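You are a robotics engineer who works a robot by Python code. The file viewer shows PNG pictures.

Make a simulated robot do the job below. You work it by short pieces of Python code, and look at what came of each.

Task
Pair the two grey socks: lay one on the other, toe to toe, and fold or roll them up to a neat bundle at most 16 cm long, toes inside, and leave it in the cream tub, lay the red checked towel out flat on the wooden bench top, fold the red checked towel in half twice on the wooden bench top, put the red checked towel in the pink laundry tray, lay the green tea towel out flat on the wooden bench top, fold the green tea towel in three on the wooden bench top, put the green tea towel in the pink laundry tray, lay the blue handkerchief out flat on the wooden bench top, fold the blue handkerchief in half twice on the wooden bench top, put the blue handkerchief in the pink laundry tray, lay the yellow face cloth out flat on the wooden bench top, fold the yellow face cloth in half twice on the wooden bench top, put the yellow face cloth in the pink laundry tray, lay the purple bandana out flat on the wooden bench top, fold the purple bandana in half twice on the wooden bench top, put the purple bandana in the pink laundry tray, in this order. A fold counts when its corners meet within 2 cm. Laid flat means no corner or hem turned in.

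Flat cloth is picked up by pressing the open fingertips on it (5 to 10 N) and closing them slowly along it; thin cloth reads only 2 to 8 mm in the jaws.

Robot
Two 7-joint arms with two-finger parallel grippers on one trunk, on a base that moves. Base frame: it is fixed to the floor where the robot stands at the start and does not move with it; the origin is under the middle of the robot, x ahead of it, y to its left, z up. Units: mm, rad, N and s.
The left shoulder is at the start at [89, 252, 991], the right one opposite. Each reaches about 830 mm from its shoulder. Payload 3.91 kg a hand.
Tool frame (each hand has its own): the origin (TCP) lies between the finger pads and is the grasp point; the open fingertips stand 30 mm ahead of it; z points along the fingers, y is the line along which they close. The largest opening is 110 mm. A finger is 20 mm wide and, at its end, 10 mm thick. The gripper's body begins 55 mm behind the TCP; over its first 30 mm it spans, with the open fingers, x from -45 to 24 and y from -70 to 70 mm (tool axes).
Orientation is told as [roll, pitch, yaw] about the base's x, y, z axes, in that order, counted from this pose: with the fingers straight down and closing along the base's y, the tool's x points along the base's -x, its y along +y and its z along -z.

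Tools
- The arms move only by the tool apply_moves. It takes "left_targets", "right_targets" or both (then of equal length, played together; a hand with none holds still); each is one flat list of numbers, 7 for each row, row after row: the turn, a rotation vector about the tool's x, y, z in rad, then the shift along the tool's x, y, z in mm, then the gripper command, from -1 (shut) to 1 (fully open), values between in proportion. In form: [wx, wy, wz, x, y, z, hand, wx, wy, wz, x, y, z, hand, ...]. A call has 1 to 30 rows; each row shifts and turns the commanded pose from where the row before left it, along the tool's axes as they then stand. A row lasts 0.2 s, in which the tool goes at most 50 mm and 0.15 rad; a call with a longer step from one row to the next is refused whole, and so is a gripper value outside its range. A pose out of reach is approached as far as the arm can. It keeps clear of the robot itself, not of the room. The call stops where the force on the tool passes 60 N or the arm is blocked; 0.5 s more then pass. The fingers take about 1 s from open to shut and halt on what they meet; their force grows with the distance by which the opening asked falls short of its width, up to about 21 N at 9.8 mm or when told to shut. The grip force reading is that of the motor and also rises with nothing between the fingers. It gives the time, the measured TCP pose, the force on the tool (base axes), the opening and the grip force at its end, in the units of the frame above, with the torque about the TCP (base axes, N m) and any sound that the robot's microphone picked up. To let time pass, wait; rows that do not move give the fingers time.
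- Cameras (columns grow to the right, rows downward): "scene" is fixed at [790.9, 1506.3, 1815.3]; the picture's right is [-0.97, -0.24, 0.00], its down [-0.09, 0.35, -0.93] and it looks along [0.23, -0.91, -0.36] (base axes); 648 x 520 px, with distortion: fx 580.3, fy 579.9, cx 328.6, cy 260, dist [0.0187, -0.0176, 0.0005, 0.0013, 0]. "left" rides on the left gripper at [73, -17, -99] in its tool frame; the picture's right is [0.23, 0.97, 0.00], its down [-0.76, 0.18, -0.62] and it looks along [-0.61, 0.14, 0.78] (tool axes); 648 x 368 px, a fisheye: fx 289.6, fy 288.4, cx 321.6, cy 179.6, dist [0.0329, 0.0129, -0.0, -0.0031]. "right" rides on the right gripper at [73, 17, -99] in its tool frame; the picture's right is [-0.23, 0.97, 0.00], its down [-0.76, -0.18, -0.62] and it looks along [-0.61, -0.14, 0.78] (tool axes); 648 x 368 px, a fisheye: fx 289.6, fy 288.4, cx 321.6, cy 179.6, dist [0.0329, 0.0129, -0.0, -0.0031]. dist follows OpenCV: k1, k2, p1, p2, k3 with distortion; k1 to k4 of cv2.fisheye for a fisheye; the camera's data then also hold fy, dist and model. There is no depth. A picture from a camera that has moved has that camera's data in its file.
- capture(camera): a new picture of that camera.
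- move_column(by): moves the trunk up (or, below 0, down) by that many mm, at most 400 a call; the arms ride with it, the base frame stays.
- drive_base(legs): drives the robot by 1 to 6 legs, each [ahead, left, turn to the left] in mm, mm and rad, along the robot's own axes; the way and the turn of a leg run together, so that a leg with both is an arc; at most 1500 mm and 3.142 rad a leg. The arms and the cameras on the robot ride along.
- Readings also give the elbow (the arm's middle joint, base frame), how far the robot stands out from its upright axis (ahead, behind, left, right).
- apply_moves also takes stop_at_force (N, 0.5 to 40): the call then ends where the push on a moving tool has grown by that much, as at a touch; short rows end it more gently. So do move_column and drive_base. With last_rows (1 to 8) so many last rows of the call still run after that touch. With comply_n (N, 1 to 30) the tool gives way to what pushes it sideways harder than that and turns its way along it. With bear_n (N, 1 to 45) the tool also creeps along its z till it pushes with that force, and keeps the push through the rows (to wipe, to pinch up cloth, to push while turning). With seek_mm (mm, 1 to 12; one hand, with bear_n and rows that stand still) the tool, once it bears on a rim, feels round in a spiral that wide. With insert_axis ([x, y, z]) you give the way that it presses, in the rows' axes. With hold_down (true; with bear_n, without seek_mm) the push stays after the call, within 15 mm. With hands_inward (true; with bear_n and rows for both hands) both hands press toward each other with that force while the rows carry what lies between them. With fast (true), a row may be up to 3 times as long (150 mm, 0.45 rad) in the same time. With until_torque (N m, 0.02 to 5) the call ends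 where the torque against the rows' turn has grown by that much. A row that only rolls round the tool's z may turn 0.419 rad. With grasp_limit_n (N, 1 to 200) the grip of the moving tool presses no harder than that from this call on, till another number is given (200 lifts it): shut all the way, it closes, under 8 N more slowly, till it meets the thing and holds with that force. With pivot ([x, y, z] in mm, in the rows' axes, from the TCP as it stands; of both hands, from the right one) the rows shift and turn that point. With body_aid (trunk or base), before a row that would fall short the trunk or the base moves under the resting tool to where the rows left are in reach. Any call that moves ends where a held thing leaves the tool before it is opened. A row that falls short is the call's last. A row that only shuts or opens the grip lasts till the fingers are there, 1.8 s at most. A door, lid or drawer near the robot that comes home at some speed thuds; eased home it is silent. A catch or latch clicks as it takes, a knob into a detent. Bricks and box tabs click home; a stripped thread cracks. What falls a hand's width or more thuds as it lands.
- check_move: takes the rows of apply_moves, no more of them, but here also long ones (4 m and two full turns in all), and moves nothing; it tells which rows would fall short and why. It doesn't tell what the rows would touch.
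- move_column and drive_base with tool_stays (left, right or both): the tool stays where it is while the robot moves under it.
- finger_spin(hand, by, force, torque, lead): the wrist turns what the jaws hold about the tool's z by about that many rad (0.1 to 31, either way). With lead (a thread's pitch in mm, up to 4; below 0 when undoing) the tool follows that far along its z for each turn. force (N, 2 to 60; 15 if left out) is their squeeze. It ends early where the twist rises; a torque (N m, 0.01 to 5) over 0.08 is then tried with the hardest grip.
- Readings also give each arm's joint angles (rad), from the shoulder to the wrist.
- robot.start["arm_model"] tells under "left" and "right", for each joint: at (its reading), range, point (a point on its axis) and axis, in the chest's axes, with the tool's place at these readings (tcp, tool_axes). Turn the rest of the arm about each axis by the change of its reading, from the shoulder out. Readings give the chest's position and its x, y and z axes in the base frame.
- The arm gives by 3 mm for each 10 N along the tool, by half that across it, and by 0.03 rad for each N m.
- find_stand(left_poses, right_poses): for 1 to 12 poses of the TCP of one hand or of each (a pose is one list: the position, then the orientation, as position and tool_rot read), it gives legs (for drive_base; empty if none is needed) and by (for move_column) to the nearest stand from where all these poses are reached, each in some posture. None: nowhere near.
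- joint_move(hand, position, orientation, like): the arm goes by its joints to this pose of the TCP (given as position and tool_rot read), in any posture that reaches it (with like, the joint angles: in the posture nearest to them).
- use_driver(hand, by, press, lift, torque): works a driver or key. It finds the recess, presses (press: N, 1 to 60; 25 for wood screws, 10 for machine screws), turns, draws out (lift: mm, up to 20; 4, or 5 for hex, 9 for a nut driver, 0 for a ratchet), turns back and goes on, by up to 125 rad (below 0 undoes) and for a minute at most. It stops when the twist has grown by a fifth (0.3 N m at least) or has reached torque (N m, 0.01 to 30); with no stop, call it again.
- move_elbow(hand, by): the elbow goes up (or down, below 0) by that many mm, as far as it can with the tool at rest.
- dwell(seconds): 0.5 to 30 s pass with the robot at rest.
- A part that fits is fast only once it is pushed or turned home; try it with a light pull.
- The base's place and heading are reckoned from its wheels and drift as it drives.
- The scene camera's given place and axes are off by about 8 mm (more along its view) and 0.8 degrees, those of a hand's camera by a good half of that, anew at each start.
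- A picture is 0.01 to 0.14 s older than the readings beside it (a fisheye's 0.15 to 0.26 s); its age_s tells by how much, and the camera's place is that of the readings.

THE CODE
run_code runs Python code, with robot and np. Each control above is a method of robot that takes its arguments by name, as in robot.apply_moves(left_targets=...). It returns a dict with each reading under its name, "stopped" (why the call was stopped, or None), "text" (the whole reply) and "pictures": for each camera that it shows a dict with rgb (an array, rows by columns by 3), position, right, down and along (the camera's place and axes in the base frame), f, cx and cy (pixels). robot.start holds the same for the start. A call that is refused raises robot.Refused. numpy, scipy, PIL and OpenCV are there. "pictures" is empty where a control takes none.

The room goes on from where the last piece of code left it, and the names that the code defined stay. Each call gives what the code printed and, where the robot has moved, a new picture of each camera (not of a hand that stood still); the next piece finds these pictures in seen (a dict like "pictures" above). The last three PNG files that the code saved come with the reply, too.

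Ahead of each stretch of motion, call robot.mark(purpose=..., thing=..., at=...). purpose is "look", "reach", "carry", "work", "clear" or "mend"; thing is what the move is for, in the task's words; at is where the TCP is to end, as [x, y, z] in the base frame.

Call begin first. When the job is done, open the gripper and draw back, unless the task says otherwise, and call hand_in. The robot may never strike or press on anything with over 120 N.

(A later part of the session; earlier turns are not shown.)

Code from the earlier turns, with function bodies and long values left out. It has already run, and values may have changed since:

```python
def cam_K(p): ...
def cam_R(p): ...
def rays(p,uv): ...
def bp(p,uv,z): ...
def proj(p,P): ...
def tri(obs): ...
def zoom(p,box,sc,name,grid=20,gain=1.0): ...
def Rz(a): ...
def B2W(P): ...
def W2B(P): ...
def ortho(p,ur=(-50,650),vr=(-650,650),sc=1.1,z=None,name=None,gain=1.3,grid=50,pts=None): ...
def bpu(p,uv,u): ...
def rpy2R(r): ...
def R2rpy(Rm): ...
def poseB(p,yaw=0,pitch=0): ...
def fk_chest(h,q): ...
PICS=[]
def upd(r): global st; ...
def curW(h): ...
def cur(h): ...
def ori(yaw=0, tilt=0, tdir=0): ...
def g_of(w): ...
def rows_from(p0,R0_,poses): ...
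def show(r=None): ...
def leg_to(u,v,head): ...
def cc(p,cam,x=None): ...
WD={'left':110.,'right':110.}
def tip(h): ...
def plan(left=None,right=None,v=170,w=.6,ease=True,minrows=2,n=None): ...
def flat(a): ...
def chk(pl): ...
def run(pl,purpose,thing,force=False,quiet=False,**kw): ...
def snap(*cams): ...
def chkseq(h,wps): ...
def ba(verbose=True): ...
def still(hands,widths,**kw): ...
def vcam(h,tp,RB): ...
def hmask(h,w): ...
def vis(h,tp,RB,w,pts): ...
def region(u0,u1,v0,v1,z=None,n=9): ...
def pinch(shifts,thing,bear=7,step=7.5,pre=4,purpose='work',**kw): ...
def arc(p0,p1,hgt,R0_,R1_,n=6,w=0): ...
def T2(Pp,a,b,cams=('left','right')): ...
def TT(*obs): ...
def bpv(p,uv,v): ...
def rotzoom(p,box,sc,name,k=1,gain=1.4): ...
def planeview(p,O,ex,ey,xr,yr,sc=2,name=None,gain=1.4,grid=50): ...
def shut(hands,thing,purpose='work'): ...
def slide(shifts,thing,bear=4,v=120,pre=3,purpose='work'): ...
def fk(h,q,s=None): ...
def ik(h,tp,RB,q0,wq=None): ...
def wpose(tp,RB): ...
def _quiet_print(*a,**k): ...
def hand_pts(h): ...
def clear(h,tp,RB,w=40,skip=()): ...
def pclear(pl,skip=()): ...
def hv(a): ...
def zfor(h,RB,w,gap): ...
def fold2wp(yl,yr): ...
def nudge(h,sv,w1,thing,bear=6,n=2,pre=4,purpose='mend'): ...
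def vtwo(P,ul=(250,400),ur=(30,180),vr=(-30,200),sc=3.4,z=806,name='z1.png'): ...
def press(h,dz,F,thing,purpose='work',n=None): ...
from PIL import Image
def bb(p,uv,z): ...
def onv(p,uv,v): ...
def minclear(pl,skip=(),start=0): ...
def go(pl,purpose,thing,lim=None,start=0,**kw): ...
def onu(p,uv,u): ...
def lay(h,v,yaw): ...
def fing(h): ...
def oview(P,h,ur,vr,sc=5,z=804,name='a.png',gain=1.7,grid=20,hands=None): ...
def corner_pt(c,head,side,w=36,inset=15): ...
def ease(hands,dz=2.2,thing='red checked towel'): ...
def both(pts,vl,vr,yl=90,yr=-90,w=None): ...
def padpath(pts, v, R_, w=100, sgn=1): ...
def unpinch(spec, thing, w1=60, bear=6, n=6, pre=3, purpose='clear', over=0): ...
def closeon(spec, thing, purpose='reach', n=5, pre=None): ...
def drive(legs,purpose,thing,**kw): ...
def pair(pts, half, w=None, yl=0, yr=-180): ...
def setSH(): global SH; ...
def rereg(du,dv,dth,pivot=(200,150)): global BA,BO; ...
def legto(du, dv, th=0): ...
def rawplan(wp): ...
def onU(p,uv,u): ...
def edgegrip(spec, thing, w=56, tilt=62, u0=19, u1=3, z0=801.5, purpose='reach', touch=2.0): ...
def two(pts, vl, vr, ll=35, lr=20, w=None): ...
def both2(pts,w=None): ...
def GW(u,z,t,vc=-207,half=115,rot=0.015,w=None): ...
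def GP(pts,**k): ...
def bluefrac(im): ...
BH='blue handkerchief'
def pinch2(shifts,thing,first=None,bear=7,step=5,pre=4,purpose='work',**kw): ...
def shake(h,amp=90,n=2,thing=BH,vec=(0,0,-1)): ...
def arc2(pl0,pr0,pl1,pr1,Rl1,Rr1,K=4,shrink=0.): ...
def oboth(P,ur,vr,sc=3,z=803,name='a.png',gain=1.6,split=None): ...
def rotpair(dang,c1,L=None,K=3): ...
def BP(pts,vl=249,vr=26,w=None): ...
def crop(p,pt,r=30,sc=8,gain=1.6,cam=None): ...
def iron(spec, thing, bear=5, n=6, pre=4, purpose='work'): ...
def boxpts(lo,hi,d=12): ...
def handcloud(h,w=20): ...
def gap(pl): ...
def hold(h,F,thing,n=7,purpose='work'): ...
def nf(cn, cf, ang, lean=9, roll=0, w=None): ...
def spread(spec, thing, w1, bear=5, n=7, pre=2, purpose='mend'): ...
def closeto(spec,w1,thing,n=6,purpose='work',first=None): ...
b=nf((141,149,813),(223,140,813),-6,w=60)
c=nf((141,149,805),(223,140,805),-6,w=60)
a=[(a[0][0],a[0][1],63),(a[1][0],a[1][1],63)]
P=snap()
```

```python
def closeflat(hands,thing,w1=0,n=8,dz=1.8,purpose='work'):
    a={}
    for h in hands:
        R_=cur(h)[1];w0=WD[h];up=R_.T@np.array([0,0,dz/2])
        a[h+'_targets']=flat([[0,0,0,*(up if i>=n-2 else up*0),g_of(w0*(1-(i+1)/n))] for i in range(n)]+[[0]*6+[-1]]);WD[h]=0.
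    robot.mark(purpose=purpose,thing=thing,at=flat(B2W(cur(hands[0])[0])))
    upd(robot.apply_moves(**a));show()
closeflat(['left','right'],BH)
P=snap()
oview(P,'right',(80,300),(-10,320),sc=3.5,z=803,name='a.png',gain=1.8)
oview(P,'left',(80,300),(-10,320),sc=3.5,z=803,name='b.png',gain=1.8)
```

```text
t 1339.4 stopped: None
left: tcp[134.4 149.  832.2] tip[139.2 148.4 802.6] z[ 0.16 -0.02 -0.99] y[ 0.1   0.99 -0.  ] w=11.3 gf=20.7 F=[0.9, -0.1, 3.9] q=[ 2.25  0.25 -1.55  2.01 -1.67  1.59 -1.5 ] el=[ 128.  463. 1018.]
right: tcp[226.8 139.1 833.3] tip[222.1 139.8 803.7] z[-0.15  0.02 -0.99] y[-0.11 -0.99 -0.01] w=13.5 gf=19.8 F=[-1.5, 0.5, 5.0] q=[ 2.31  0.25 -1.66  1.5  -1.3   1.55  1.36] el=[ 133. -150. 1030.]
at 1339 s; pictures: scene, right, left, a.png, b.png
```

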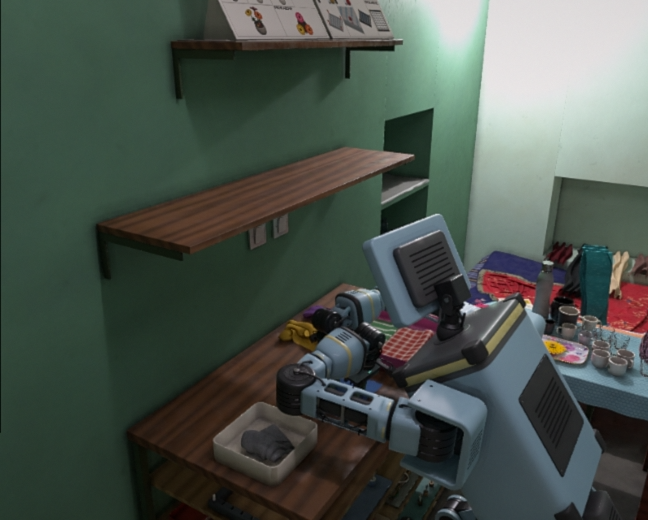

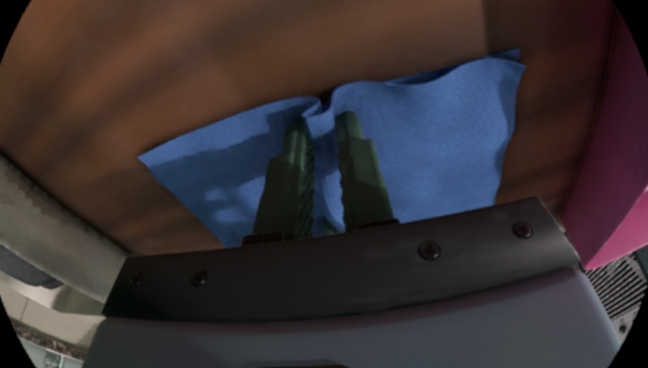

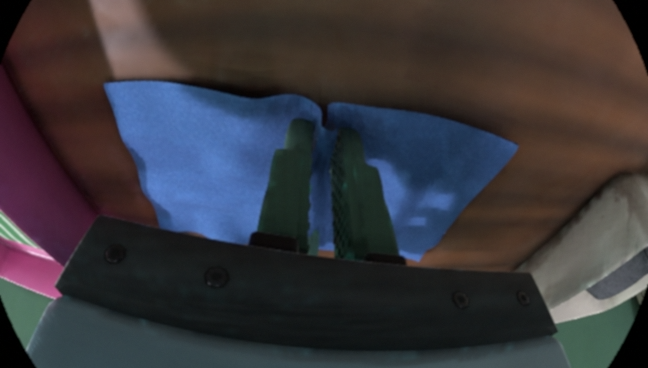

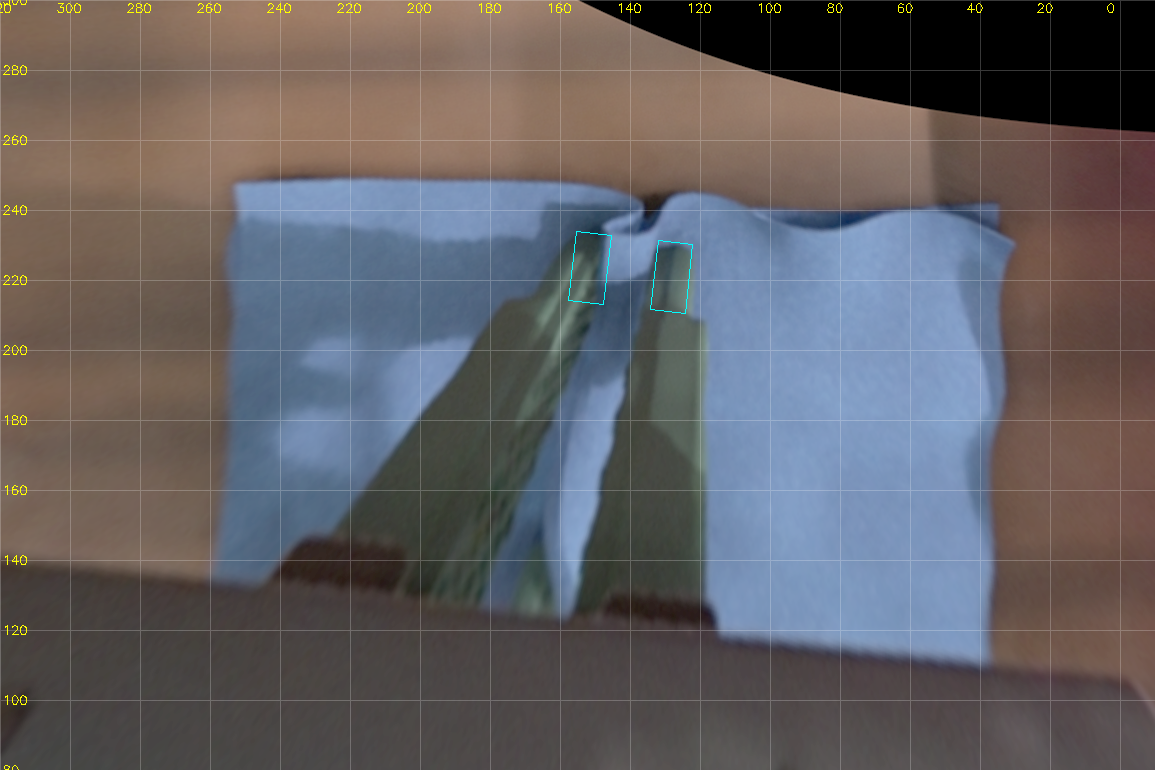

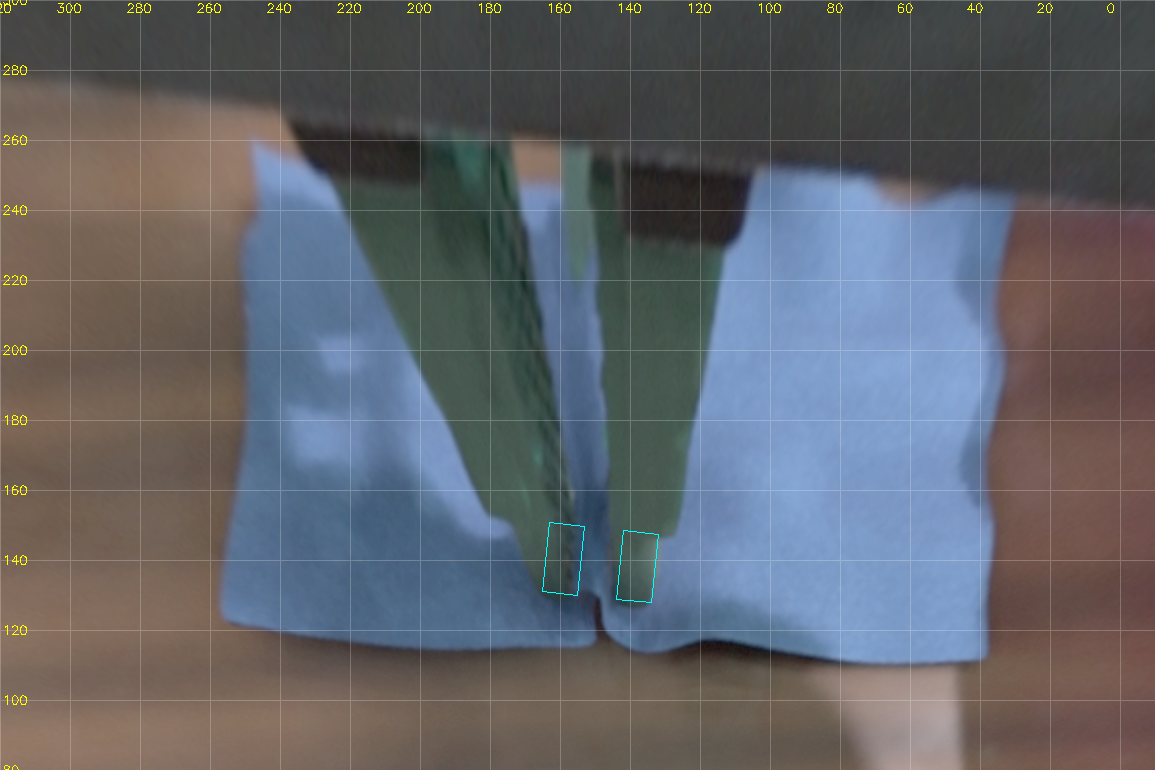

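```python
W_=[nf((139.2,148.4,830),(222.1,139.8,831),-6),nf((139,125,880),(222.3,119,880),-4),nf((139,60,925),(222.6,58,925),-1.5),nf((139,22,932),(222.6,22,932),0)]
pl=plan(left=[x[0] for x in W_],right=[x[1] for x in W_],v=130);print(gap(pl))
go(pl,'work',BH)
P=snap()
Image.fromarray(np.hstack([P['left']['rgb'][:200,220:440],P['right']['rgb'][:200,220:440]])).resize((1320,600),Image.BICUBIC).save('a.png')
zoom(P['scene'],(300,290,420,400),8,'c.png',gain=1.5)
```

```text
[21, 21, 21, 21, 21, 21, 21, 21, 21, 21]
{'l.reach': 512, 'l.ftip': 6.8, 'r.reach': 513, 'r.ftip': 7.8}
rows 10
t 1341.9 stopped: None
left: tcp[134.3  23.2 960.9] tip[138.8  23.2 931.2] z[ 0.15  0.   -0.99] y[0. 1. 0.] w=3.9 gf=6.7 F=[0.8, -0.7, 0.2] q=[ 2.47 -0.16 -1.38  1.49 -1.46  1.75 -1.49] el=[ 112.  325. 1091.]
right: tcp[230.3  23.7 959.1] tip[225.6  23.7 929.5] z[-0.16  0.   -0.99] y[-0. -1.  0.] w=12.9 gf=19.7 F=[-0.5, -0.5, 0.3] q=[ 2.48  0.51 -1.52  1.58 -1.18  1.82  1.15] el=[ 101. -236. 1082.]
at 1342 s; pictures: scene, right, left, a.png, c.png
```

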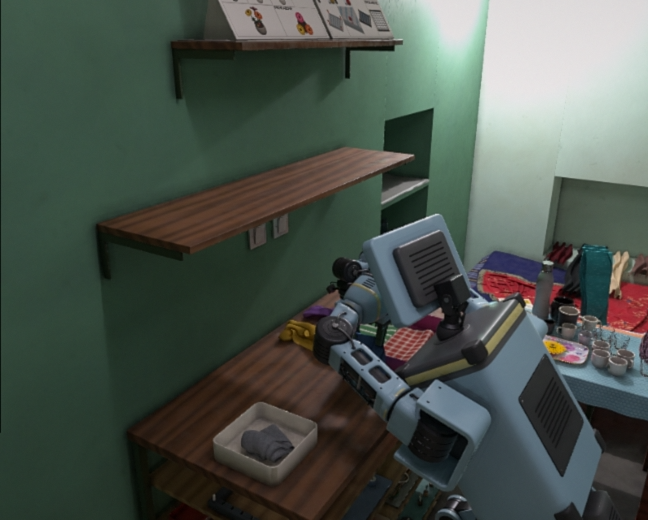

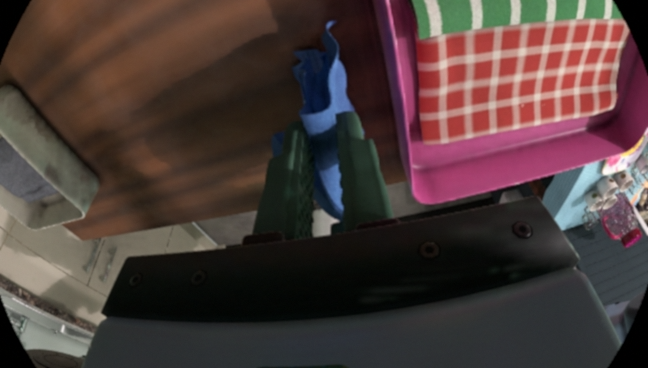

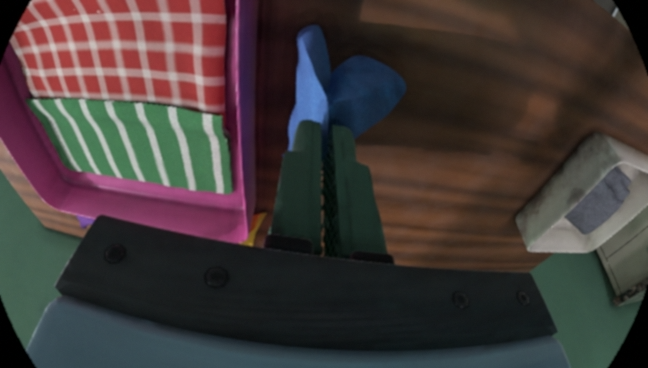

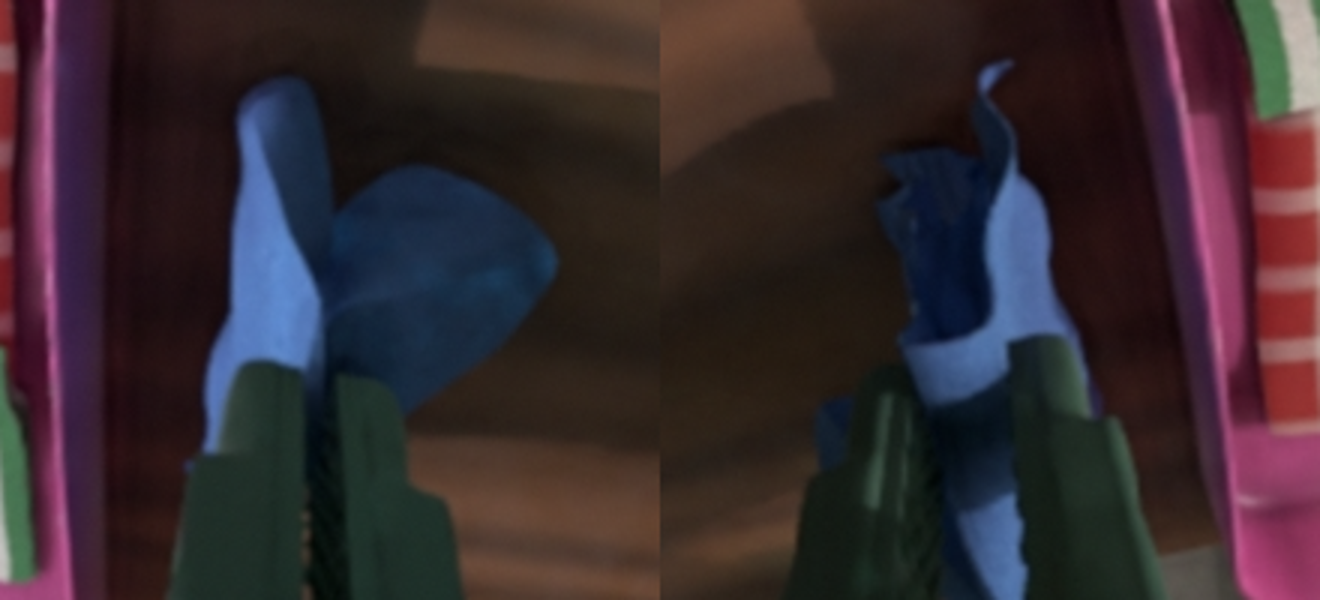

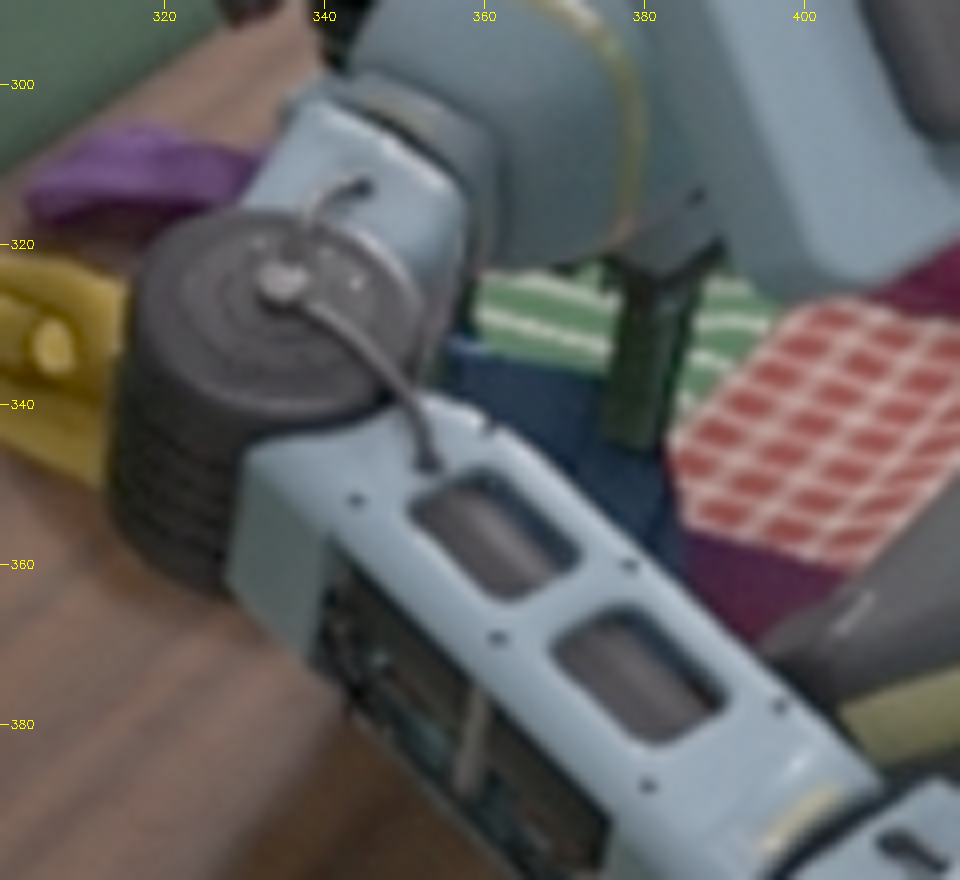

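```python
W_=[nf((139,16,924),(222.6,16,924),0,roll=22)]
pl=plan(left=[x[0] for x in W_],right=[x[1] for x in W_],v=130,w=.6);print(gap(pl))
go(pl,'work',BH)
P=snap()
Image.fromarray(np.hstack([P['left']['rgb'][:200,220:440],P['right']['rgb'][:200,220:440]])).resize((1320,600),Image.BICUBIC).save('a.png')
zoom(P['scene'],(300,290,420,400),8,'c.png',gain=1.5)
```

```text
[24, 23, 22, 22, 21]
{'l.reach': 507, 'r.reach': 510}
rows 5
t 1344.0 stopped: None
left: tcp[134.8  27.  951.2] tip[139.7  15.9 923.8] z[ 0.16 -0.37 -0.91] y[-0.    0.93 -0.37] w=3.8 gf=6.7 F=[0.1, 0.3, 0.2] q=[ 2.33  0.05 -1.31  1.78 -1.62  1.45 -1.37] el=[ 128.  394. 1052.]
right: tcp[226.7  25.1 951.6] tip[222.2  13.9 924.2] z[-0.15 -0.37 -0.91] y[ 0.01 -0.93  0.38] w=13.3 gf=20.2 F=[-0.4, 0.9, -0.4] q=[ 2.67  0.31 -1.85  1.51 -1.13  1.9   1.16] el=[ 102. -169. 1140.]
at 1344 s; pictures: scene, right, left, a.png, c.png
```

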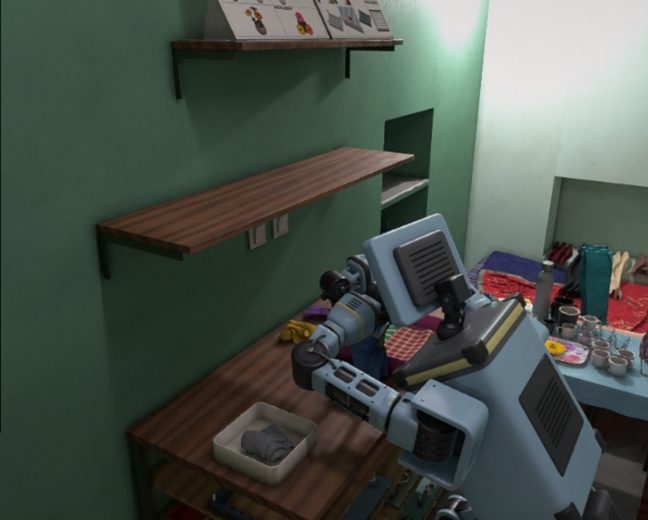

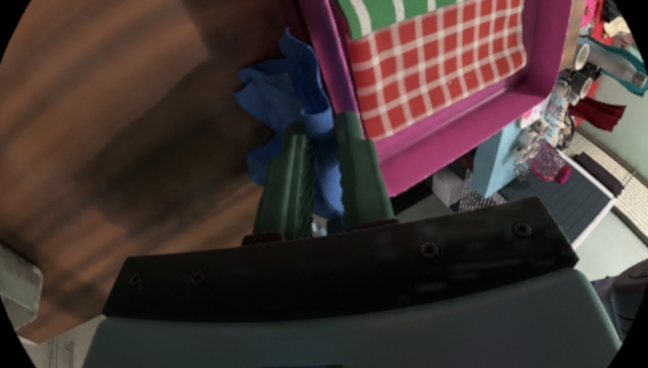

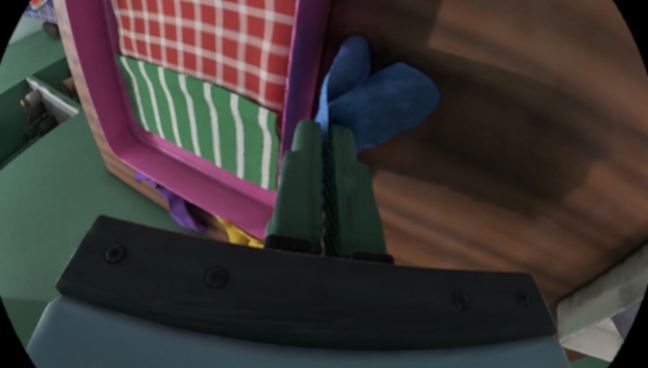

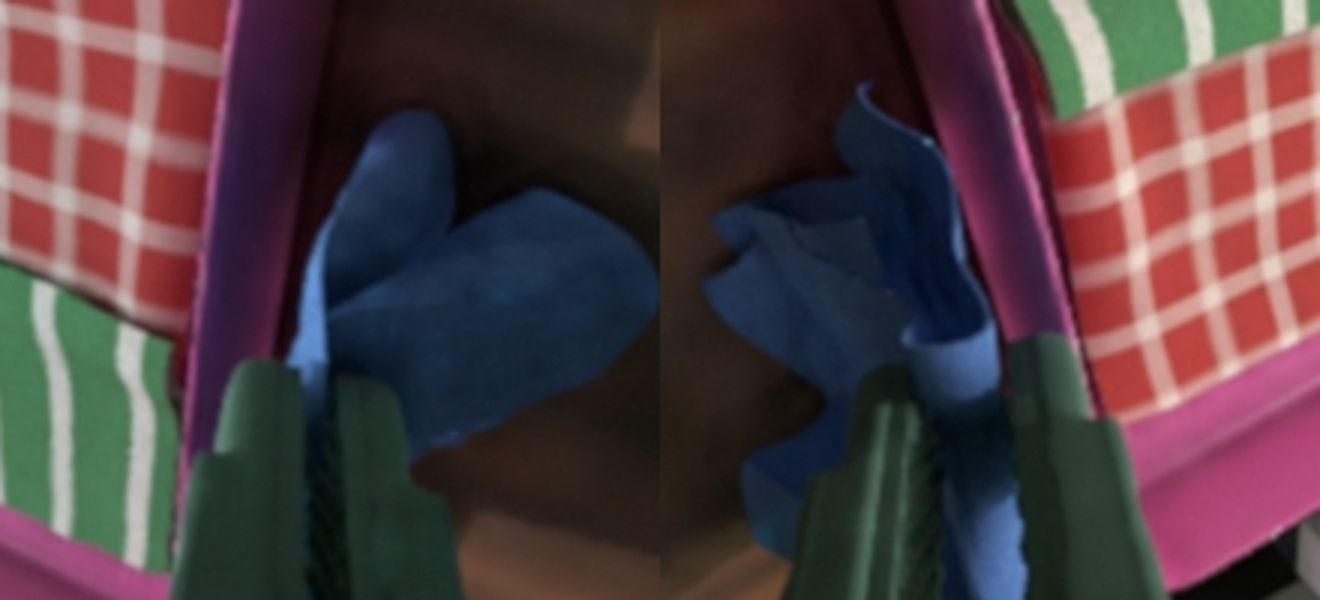

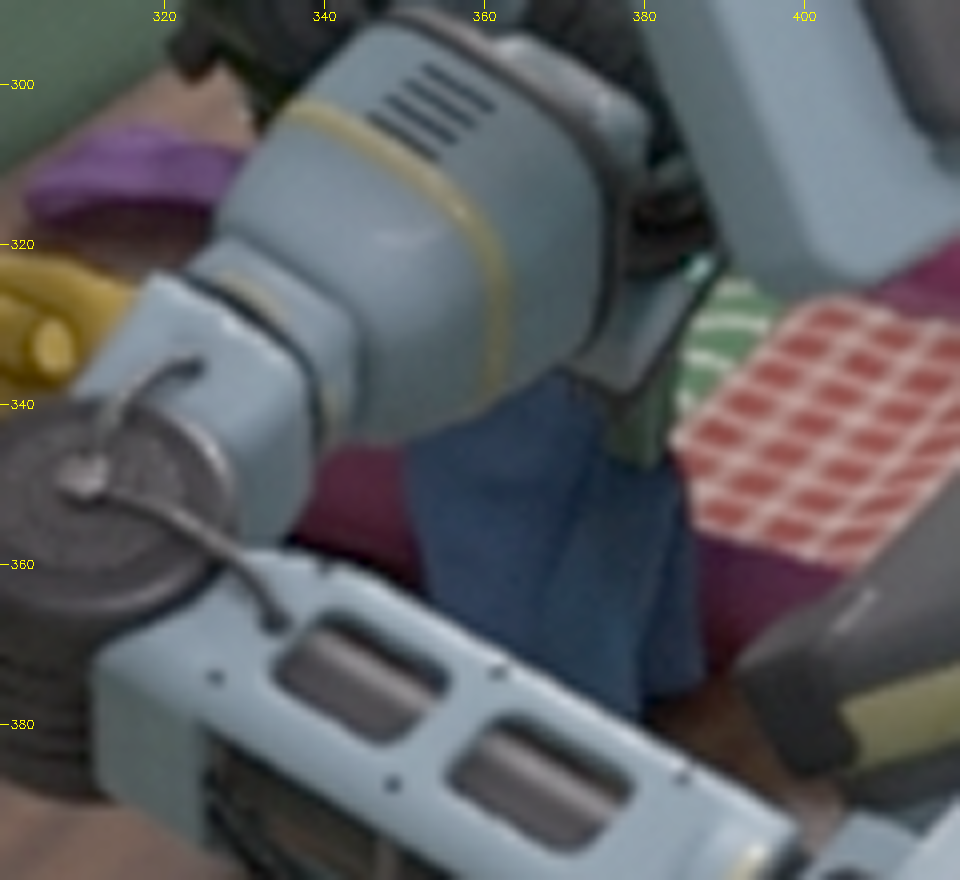

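```python
for cam,Q,pts in(('left',P,[(402,62),(438,98),(410,125),(358,150),(357,37)]),('right',P,[(288,28),(238,72),(236,96),(274,135),(248,160)]),('left',PICS[-2][0],[(357,56),(405,88),(355,137),(313,26)]),('right',PICS[-2][0],[(335,20),(295,53),(293,68),(272,140)])):
    print(cam,[tuple(bb(cc(Q[cam],cam),uv,822)[:2]) for uv in pts])
```

```text
left [(np.float64(123.0), np.float64(33.0)), (np.float64(137.0), np.float64(68.0)), (np.float64(169.0), np.float64(59.0)), (np.float64(216.0), np.float64(27.0)), (np.float64(118.0), np.float64(-5.0))]
right [(np.float64(246.0), np.float64(-9.0)), (np.float64(229.0), np.float64(39.0)), (np.float64(210.0), np.float64(48.0)), (np.float64(159.0), np.float64(33.0)), (np.float64(147.0), np.float64(64.0))]
left [(np.float64(133.0), np.float64(49.0)), (np.float64(150.0), np.float64(97.0)), (np.float64(213.0), np.float64(71.0)), (np.float64(117.0), np.float64(10.0))]
right [(np.float64(247.0), np.float64(4.0)), (np.float64(227.0), np.float64(41.0)), (np.float64(214.0), np.float64(47.0)), (np.float64(144.0), np.float64(90.0))]
at 1344 s; pictures: none, as the robot has not moved
```

```python
W_=[nf((139,120,934),(222.6,120,934),0,roll=0),nf((139,258,926),(222.6,258,926),0,roll=-22)]
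pl=plan(left=[x[0] for x in W_],right=[x[1] for x in W_],v=170,w=.6);print(gap(pl))
go(pl,'work',BH)
P=snap()
Image.fromarray(np.hstack([P['left']['rgb'][:200,220:440],P['right']['rgb'][:200,220:440]])).resize((1320,600),Image.BICUBIC).save('a.png')
zoom(P['scene'],(260,320,380,430),8,'c.png',gain=1.5)
```

```text
[21, 21, 21, 21, 21, 21, 21, 21, 21]
{'l.reach': 451, 'r.reach': 546}
rows 9
t 1346.6 stopped: None
left: tcp[136.7 247.1 953.2] tip[141.4 258.2 925.7] z[ 0.16  0.37 -0.92] y[0.01 0.93 0.37] w=3.8 gf=6.5 F=[0.7, -0.6, 0.1] q=[ 2.68  0.33 -1.62  1.97 -1.27  1.88 -1.6 ] el=[  90.  486. 1138.]
right: tcp[226.3 247.9 955.1] tip[221.6 259.1 927.6] z[-0.16  0.37 -0.92] y[-0.   -0.93 -0.38] w=13.2 gf=18.8 F=[-0.7, -0.2, 0.3] q=[ 2.49  0.1  -1.56  1.3  -1.02  1.38  1.19] el=[ 129.  -99. 1086.]
at 1347 s; pictures: scene, right, left, a.png, c.png
```

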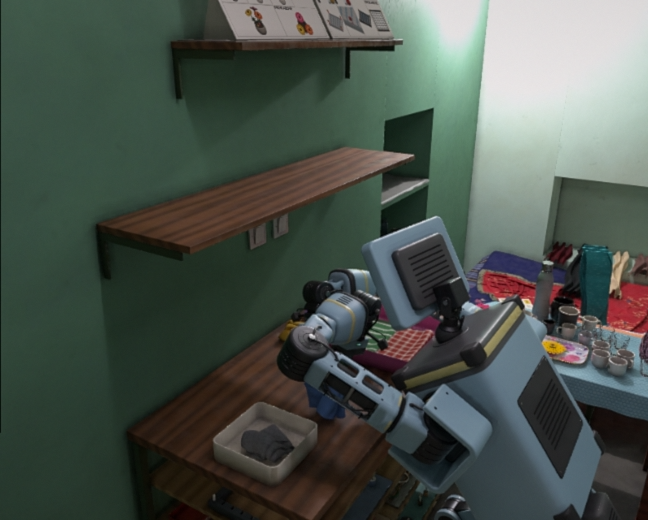

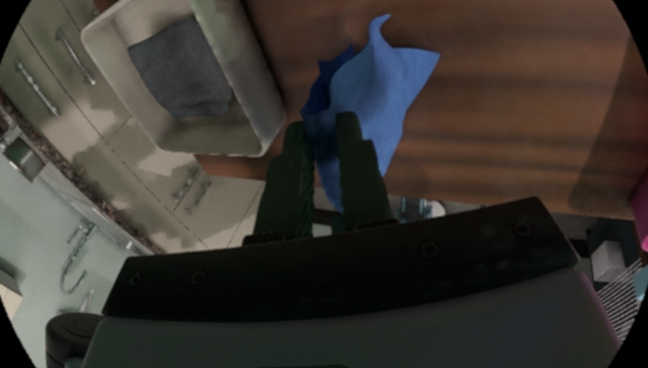

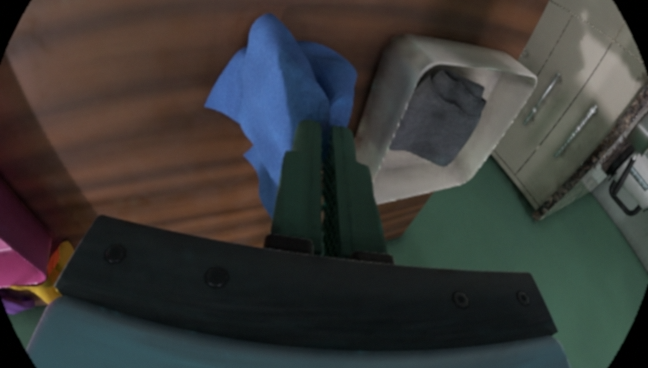

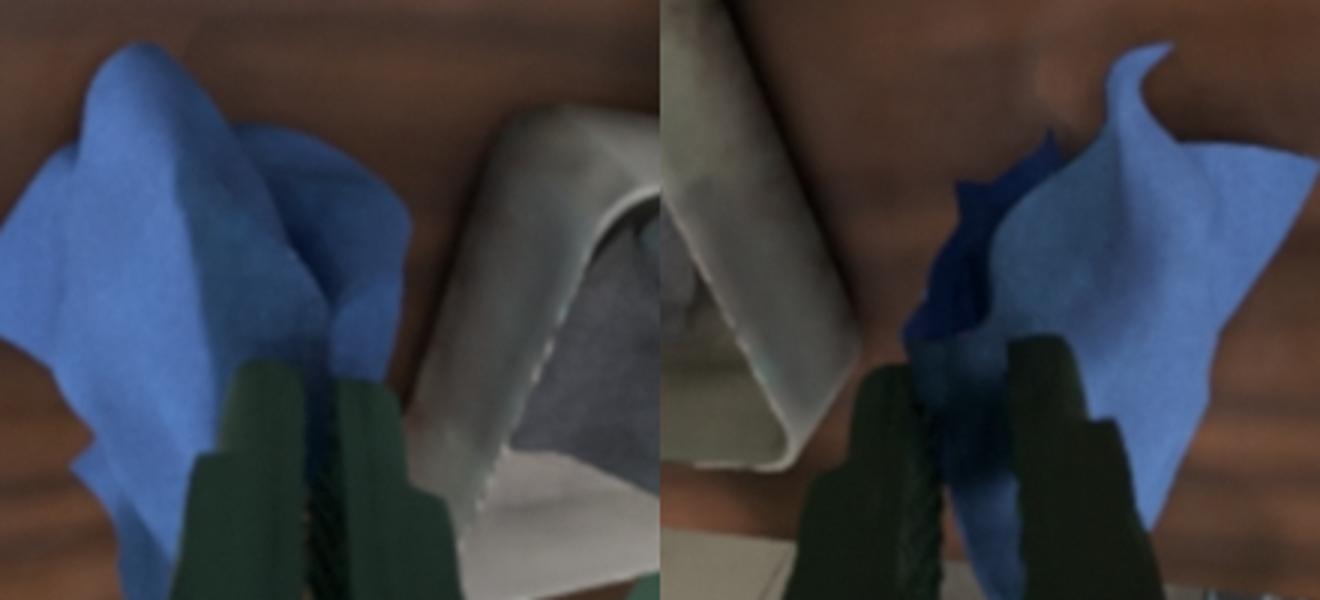

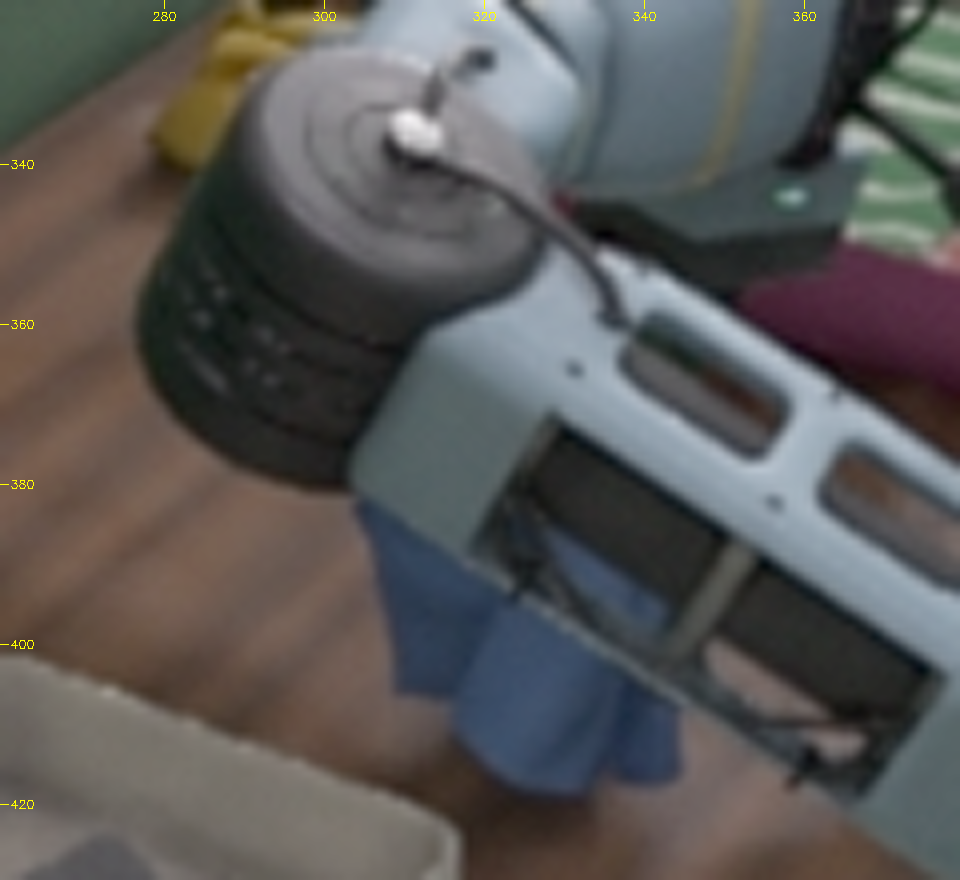

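```python
for a,b in(((205,105),(439,54)),((245,155),(388,15)),((205,105),(388,15)),((245,155),(439,54))):
    print(a,b,TT((P['left'],'left',a),(P['right'],'right',b)))
for cam,pts in(('left',[(268,15),(205,105),(245,155),(355,72),(244,47)]),('right',[(388,15),(439,54),(350,44),(319,61)])):
    print(cam,[bb(cc(P[cam],cam),uv,822)[:2].tolist() for uv in pts])
zoom(P['left'],(180,0,380,230),4,'a.png',gain=1.6);zoom(P['right'],(280,0,460,230),4,'b.png',gain=1.6)
```

```text
(205, 105) (439, 54) (array([203., 207., 798.]), [0.1, 0.1])
(245, 155) (388, 15) (array([246., 241., 824.]), [0.2, 0.2])
(205, 105) (388, 15) (array([227., 229., 772.]), [22.4, 22.4])
(245, 155) (439, 54) (array([224., 221., 848.]), [15.3, 15.3])
left [[112.0, 250.0], [187.0, 206.0], [249.0, 241.0], [157.0, 334.0], [137.0, 236.0]]
right [[245.0, 242.0], [214.0, 206.0], [223.0, 275.0], [209.0, 305.0]]
at 1347 s; pictures: a.png, b.png
```

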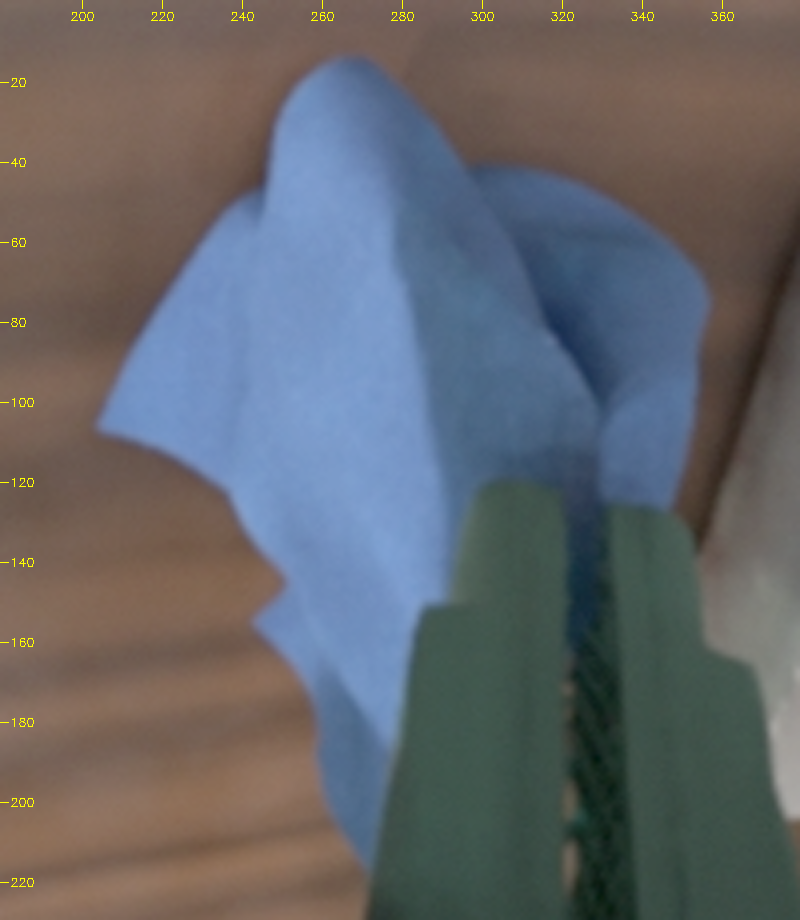

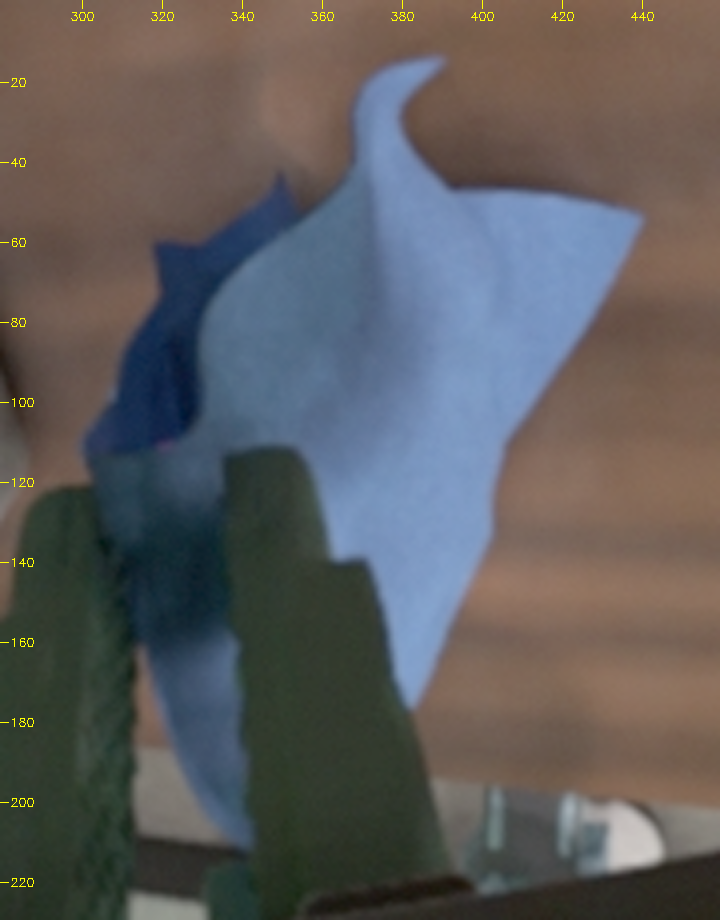

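```python
W_=[nf((175,258,945),(258.6,258,942),0,roll=-22),nf((235,262,957),(318,262,950),0,roll=-22)]
pl=plan(left=[x[0] for x in W_],right=[x[1] for x in W_],v=130,w=.6);print(gap(pl))
go(pl,'mend',BH)
P=snap()
zoom(P['left'],(180,0,400,230),4,'a.png',gain=1.6);zoom(P['right'],(260,0,460,230),4,'b.png',gain=1.6)
zoom(P['scene'],(240,320,360,430),8,'c.png',gain=1.5)
```

```text
[19, 20, 22, 23, 22, 22]
{'l.reach': 487, 'r.reach': 635}
Traceback (most recent call last):
  File "code532", line 3, in <module>
    go(pl,'mend',BH)
    ~~^^^^^^^^^^^^^^
  File "code257", line 14, in go
    if bad: raise RuntimeError(f'too close {bad}')
            ^^^^^^^^^^^^^^^^^^^^^^^^^^^^^^^^^^^^^^
RuntimeError: too close [(('right', 'reach'), 635)]
at 1347 s; pictures: none, as the robot has not moved
```

```python
W_=[nf((170,258,945),(253.6,258,942),0,roll=-22),nf((215,258,955),(298,258,948),0,roll=-22)]
pl=plan(left=[x[0] for x in W_],right=[x[1] for x in W_],v=130,w=.6);print(gap(pl))
go(pl,'mend',BH)
P=snap()
zoom(P['left'],(180,0,400,230),4,'a.png',gain=1.6);zoom(P['right'],(260,0,460,230),4,'b.png',gain=1.6)
zoom(P['scene'],(240,320,360,430),8,'c.png',gain=1.5)
```

```text
[19, 21, 22, 22, 22]
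{'l.reach': 472, 'r.reach': 615}
rows 5
t 1348.6 stopped: None
left: tcp[210.8 246.8 983.1] tip[215.3 257.9 955.6] z[ 0.15  0.37 -0.92] y[-0.01  0.93  0.37] w=3.8 gf=6.4 F=[0.5, 0.4, -0.3] q=[ 2.68  0.28 -1.65  1.67 -1.35  1.92 -1.85] el=[  91.  473. 1141.]
right: tcp[301.7 246.3 974.9] tip[297.  257.4 947.4] z[-0.16  0.37 -0.92] y[-0.   -0.93 -0.37] w=13.2 gf=19.4 F=[-0.2, 0.8, 0.4] q=[ 2.48 -0.07 -1.54  0.8  -1.01  1.56  0.91] el=[ 124.  -40. 1084.]
at 1349 s; pictures: scene, right, left, a.png, b.png, c.png
```

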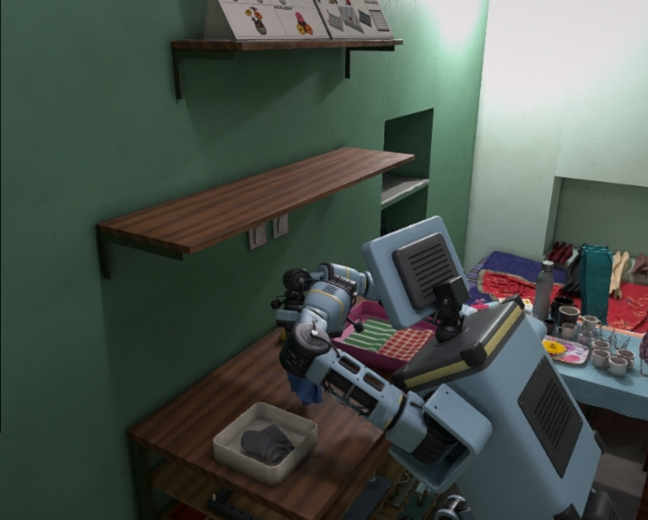

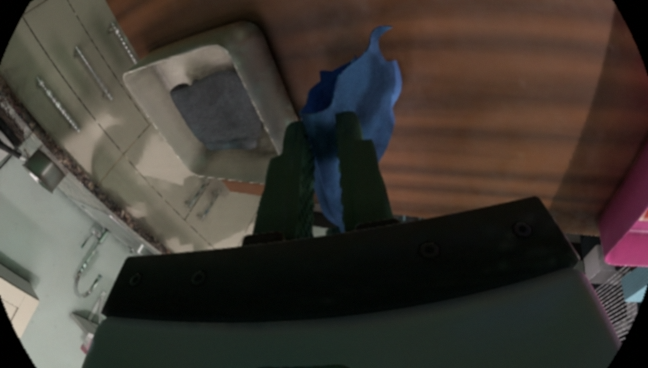

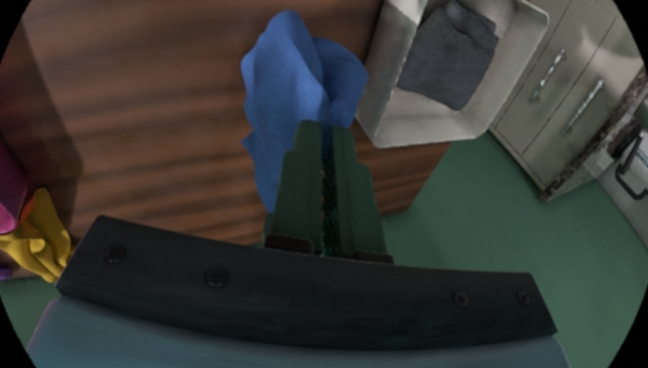

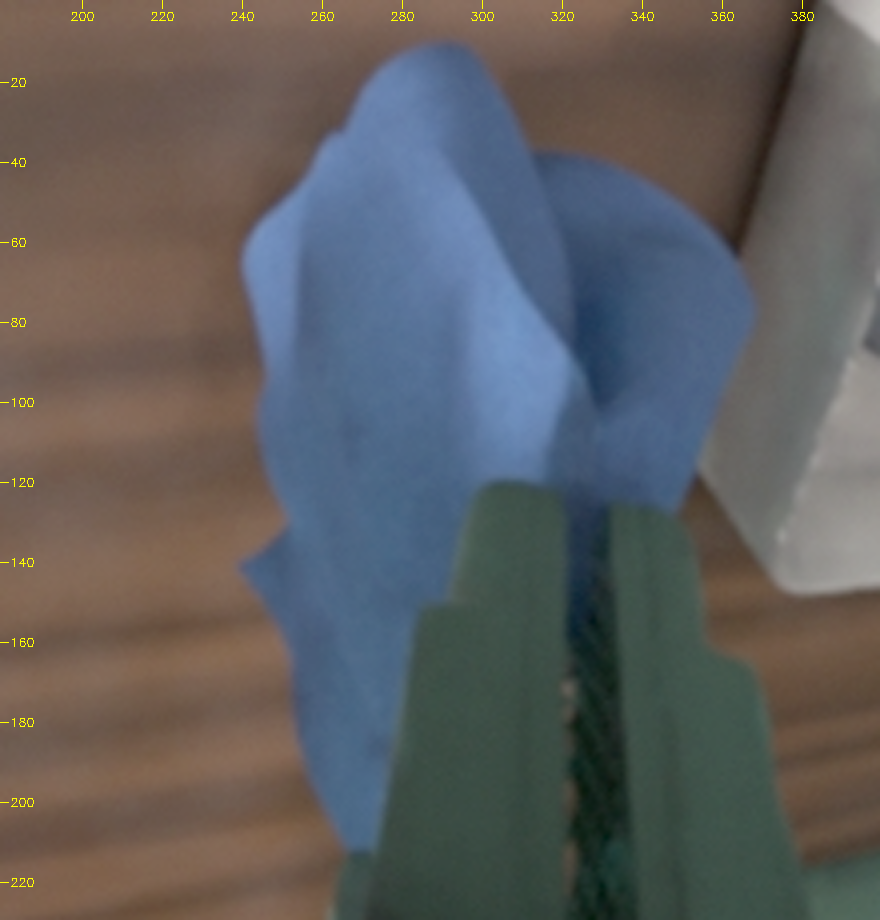

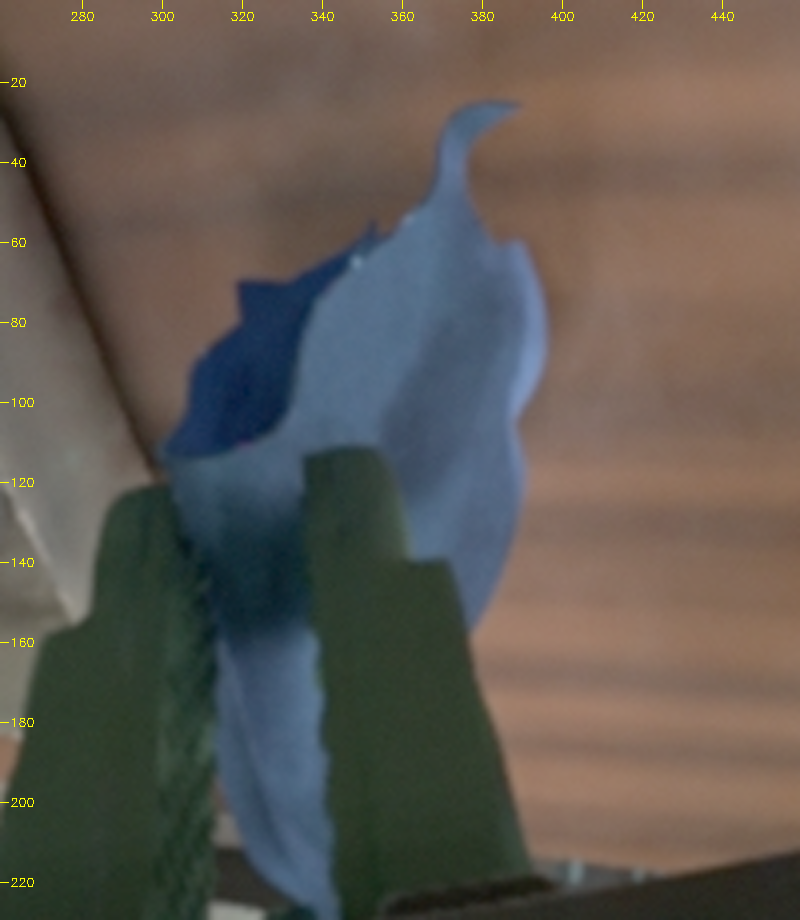

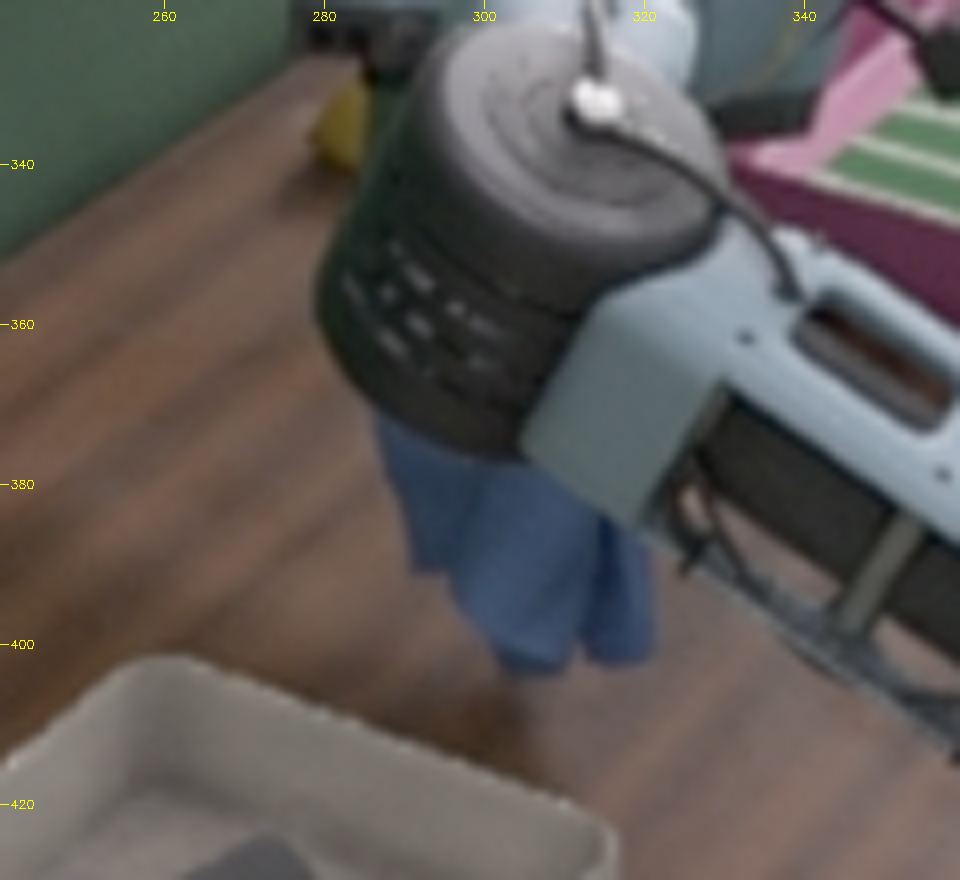

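```python
seq=[(216,260,952,-22),(150,165,934,-22),(106,100,892,-21),(88,74,848,-20),(84,67,818,-18),(83,66,816,-18)]
W_=[nf((u,v,z),(u+83,v,z-(6 if z>900 else 3 if z>840 else 0)),0,roll=r) for u,v,z,r in seq]
pl=rawplan(dict(left=[x[0] for x in W_],right=[x[1] for x in W_]));print(gap(pl))
go(pl,'work',BH,fast=True)
P=snap()
oview(P,'right',(20,260),(0,260),sc=4,z=804,name='a.png',gain=1.8)
oview(P,'left',(20,260),(0,260),sc=4,z=804,name='b.png',gain=1.8)
```

```text
[22, 22, 21, 21, 21, 21]
{'l.reach': 480, 'l.ftip': 10.4, 'l.trayN': 24, 'l.trayL': 16, 'r.reach': 617, 'r.ftip': 10.4, 'r.trayL': 16}
CHECK: left hand would fall short: row 4, 5, 6 (row 4: the arm would meet the robot's body; short by 36.0 mm and 0.017 rad; the last pose is in reach with the trunk moved by 50.0 mm; with body_aid the robot looks for a place from which the rows are in reach)
Traceback (most recent call last):
  File "code534", line 4, in <module>
    go(pl,'work',BH,fast=True)
    ~~^^^^^^^^^^^^^^^^^^^^^^^^
  File "code257", line 15, in go
    return run(pl,purpose,thing,**kw)
  File "code15", line 45, in run
    if not force: raise RuntimeError('not in reach')
                  ^^^^^^^^^^^^^^^^^^^^^^^^^^^^^^^^^^
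RuntimeError: not in reach
at 1350 s; pictures: scene
```

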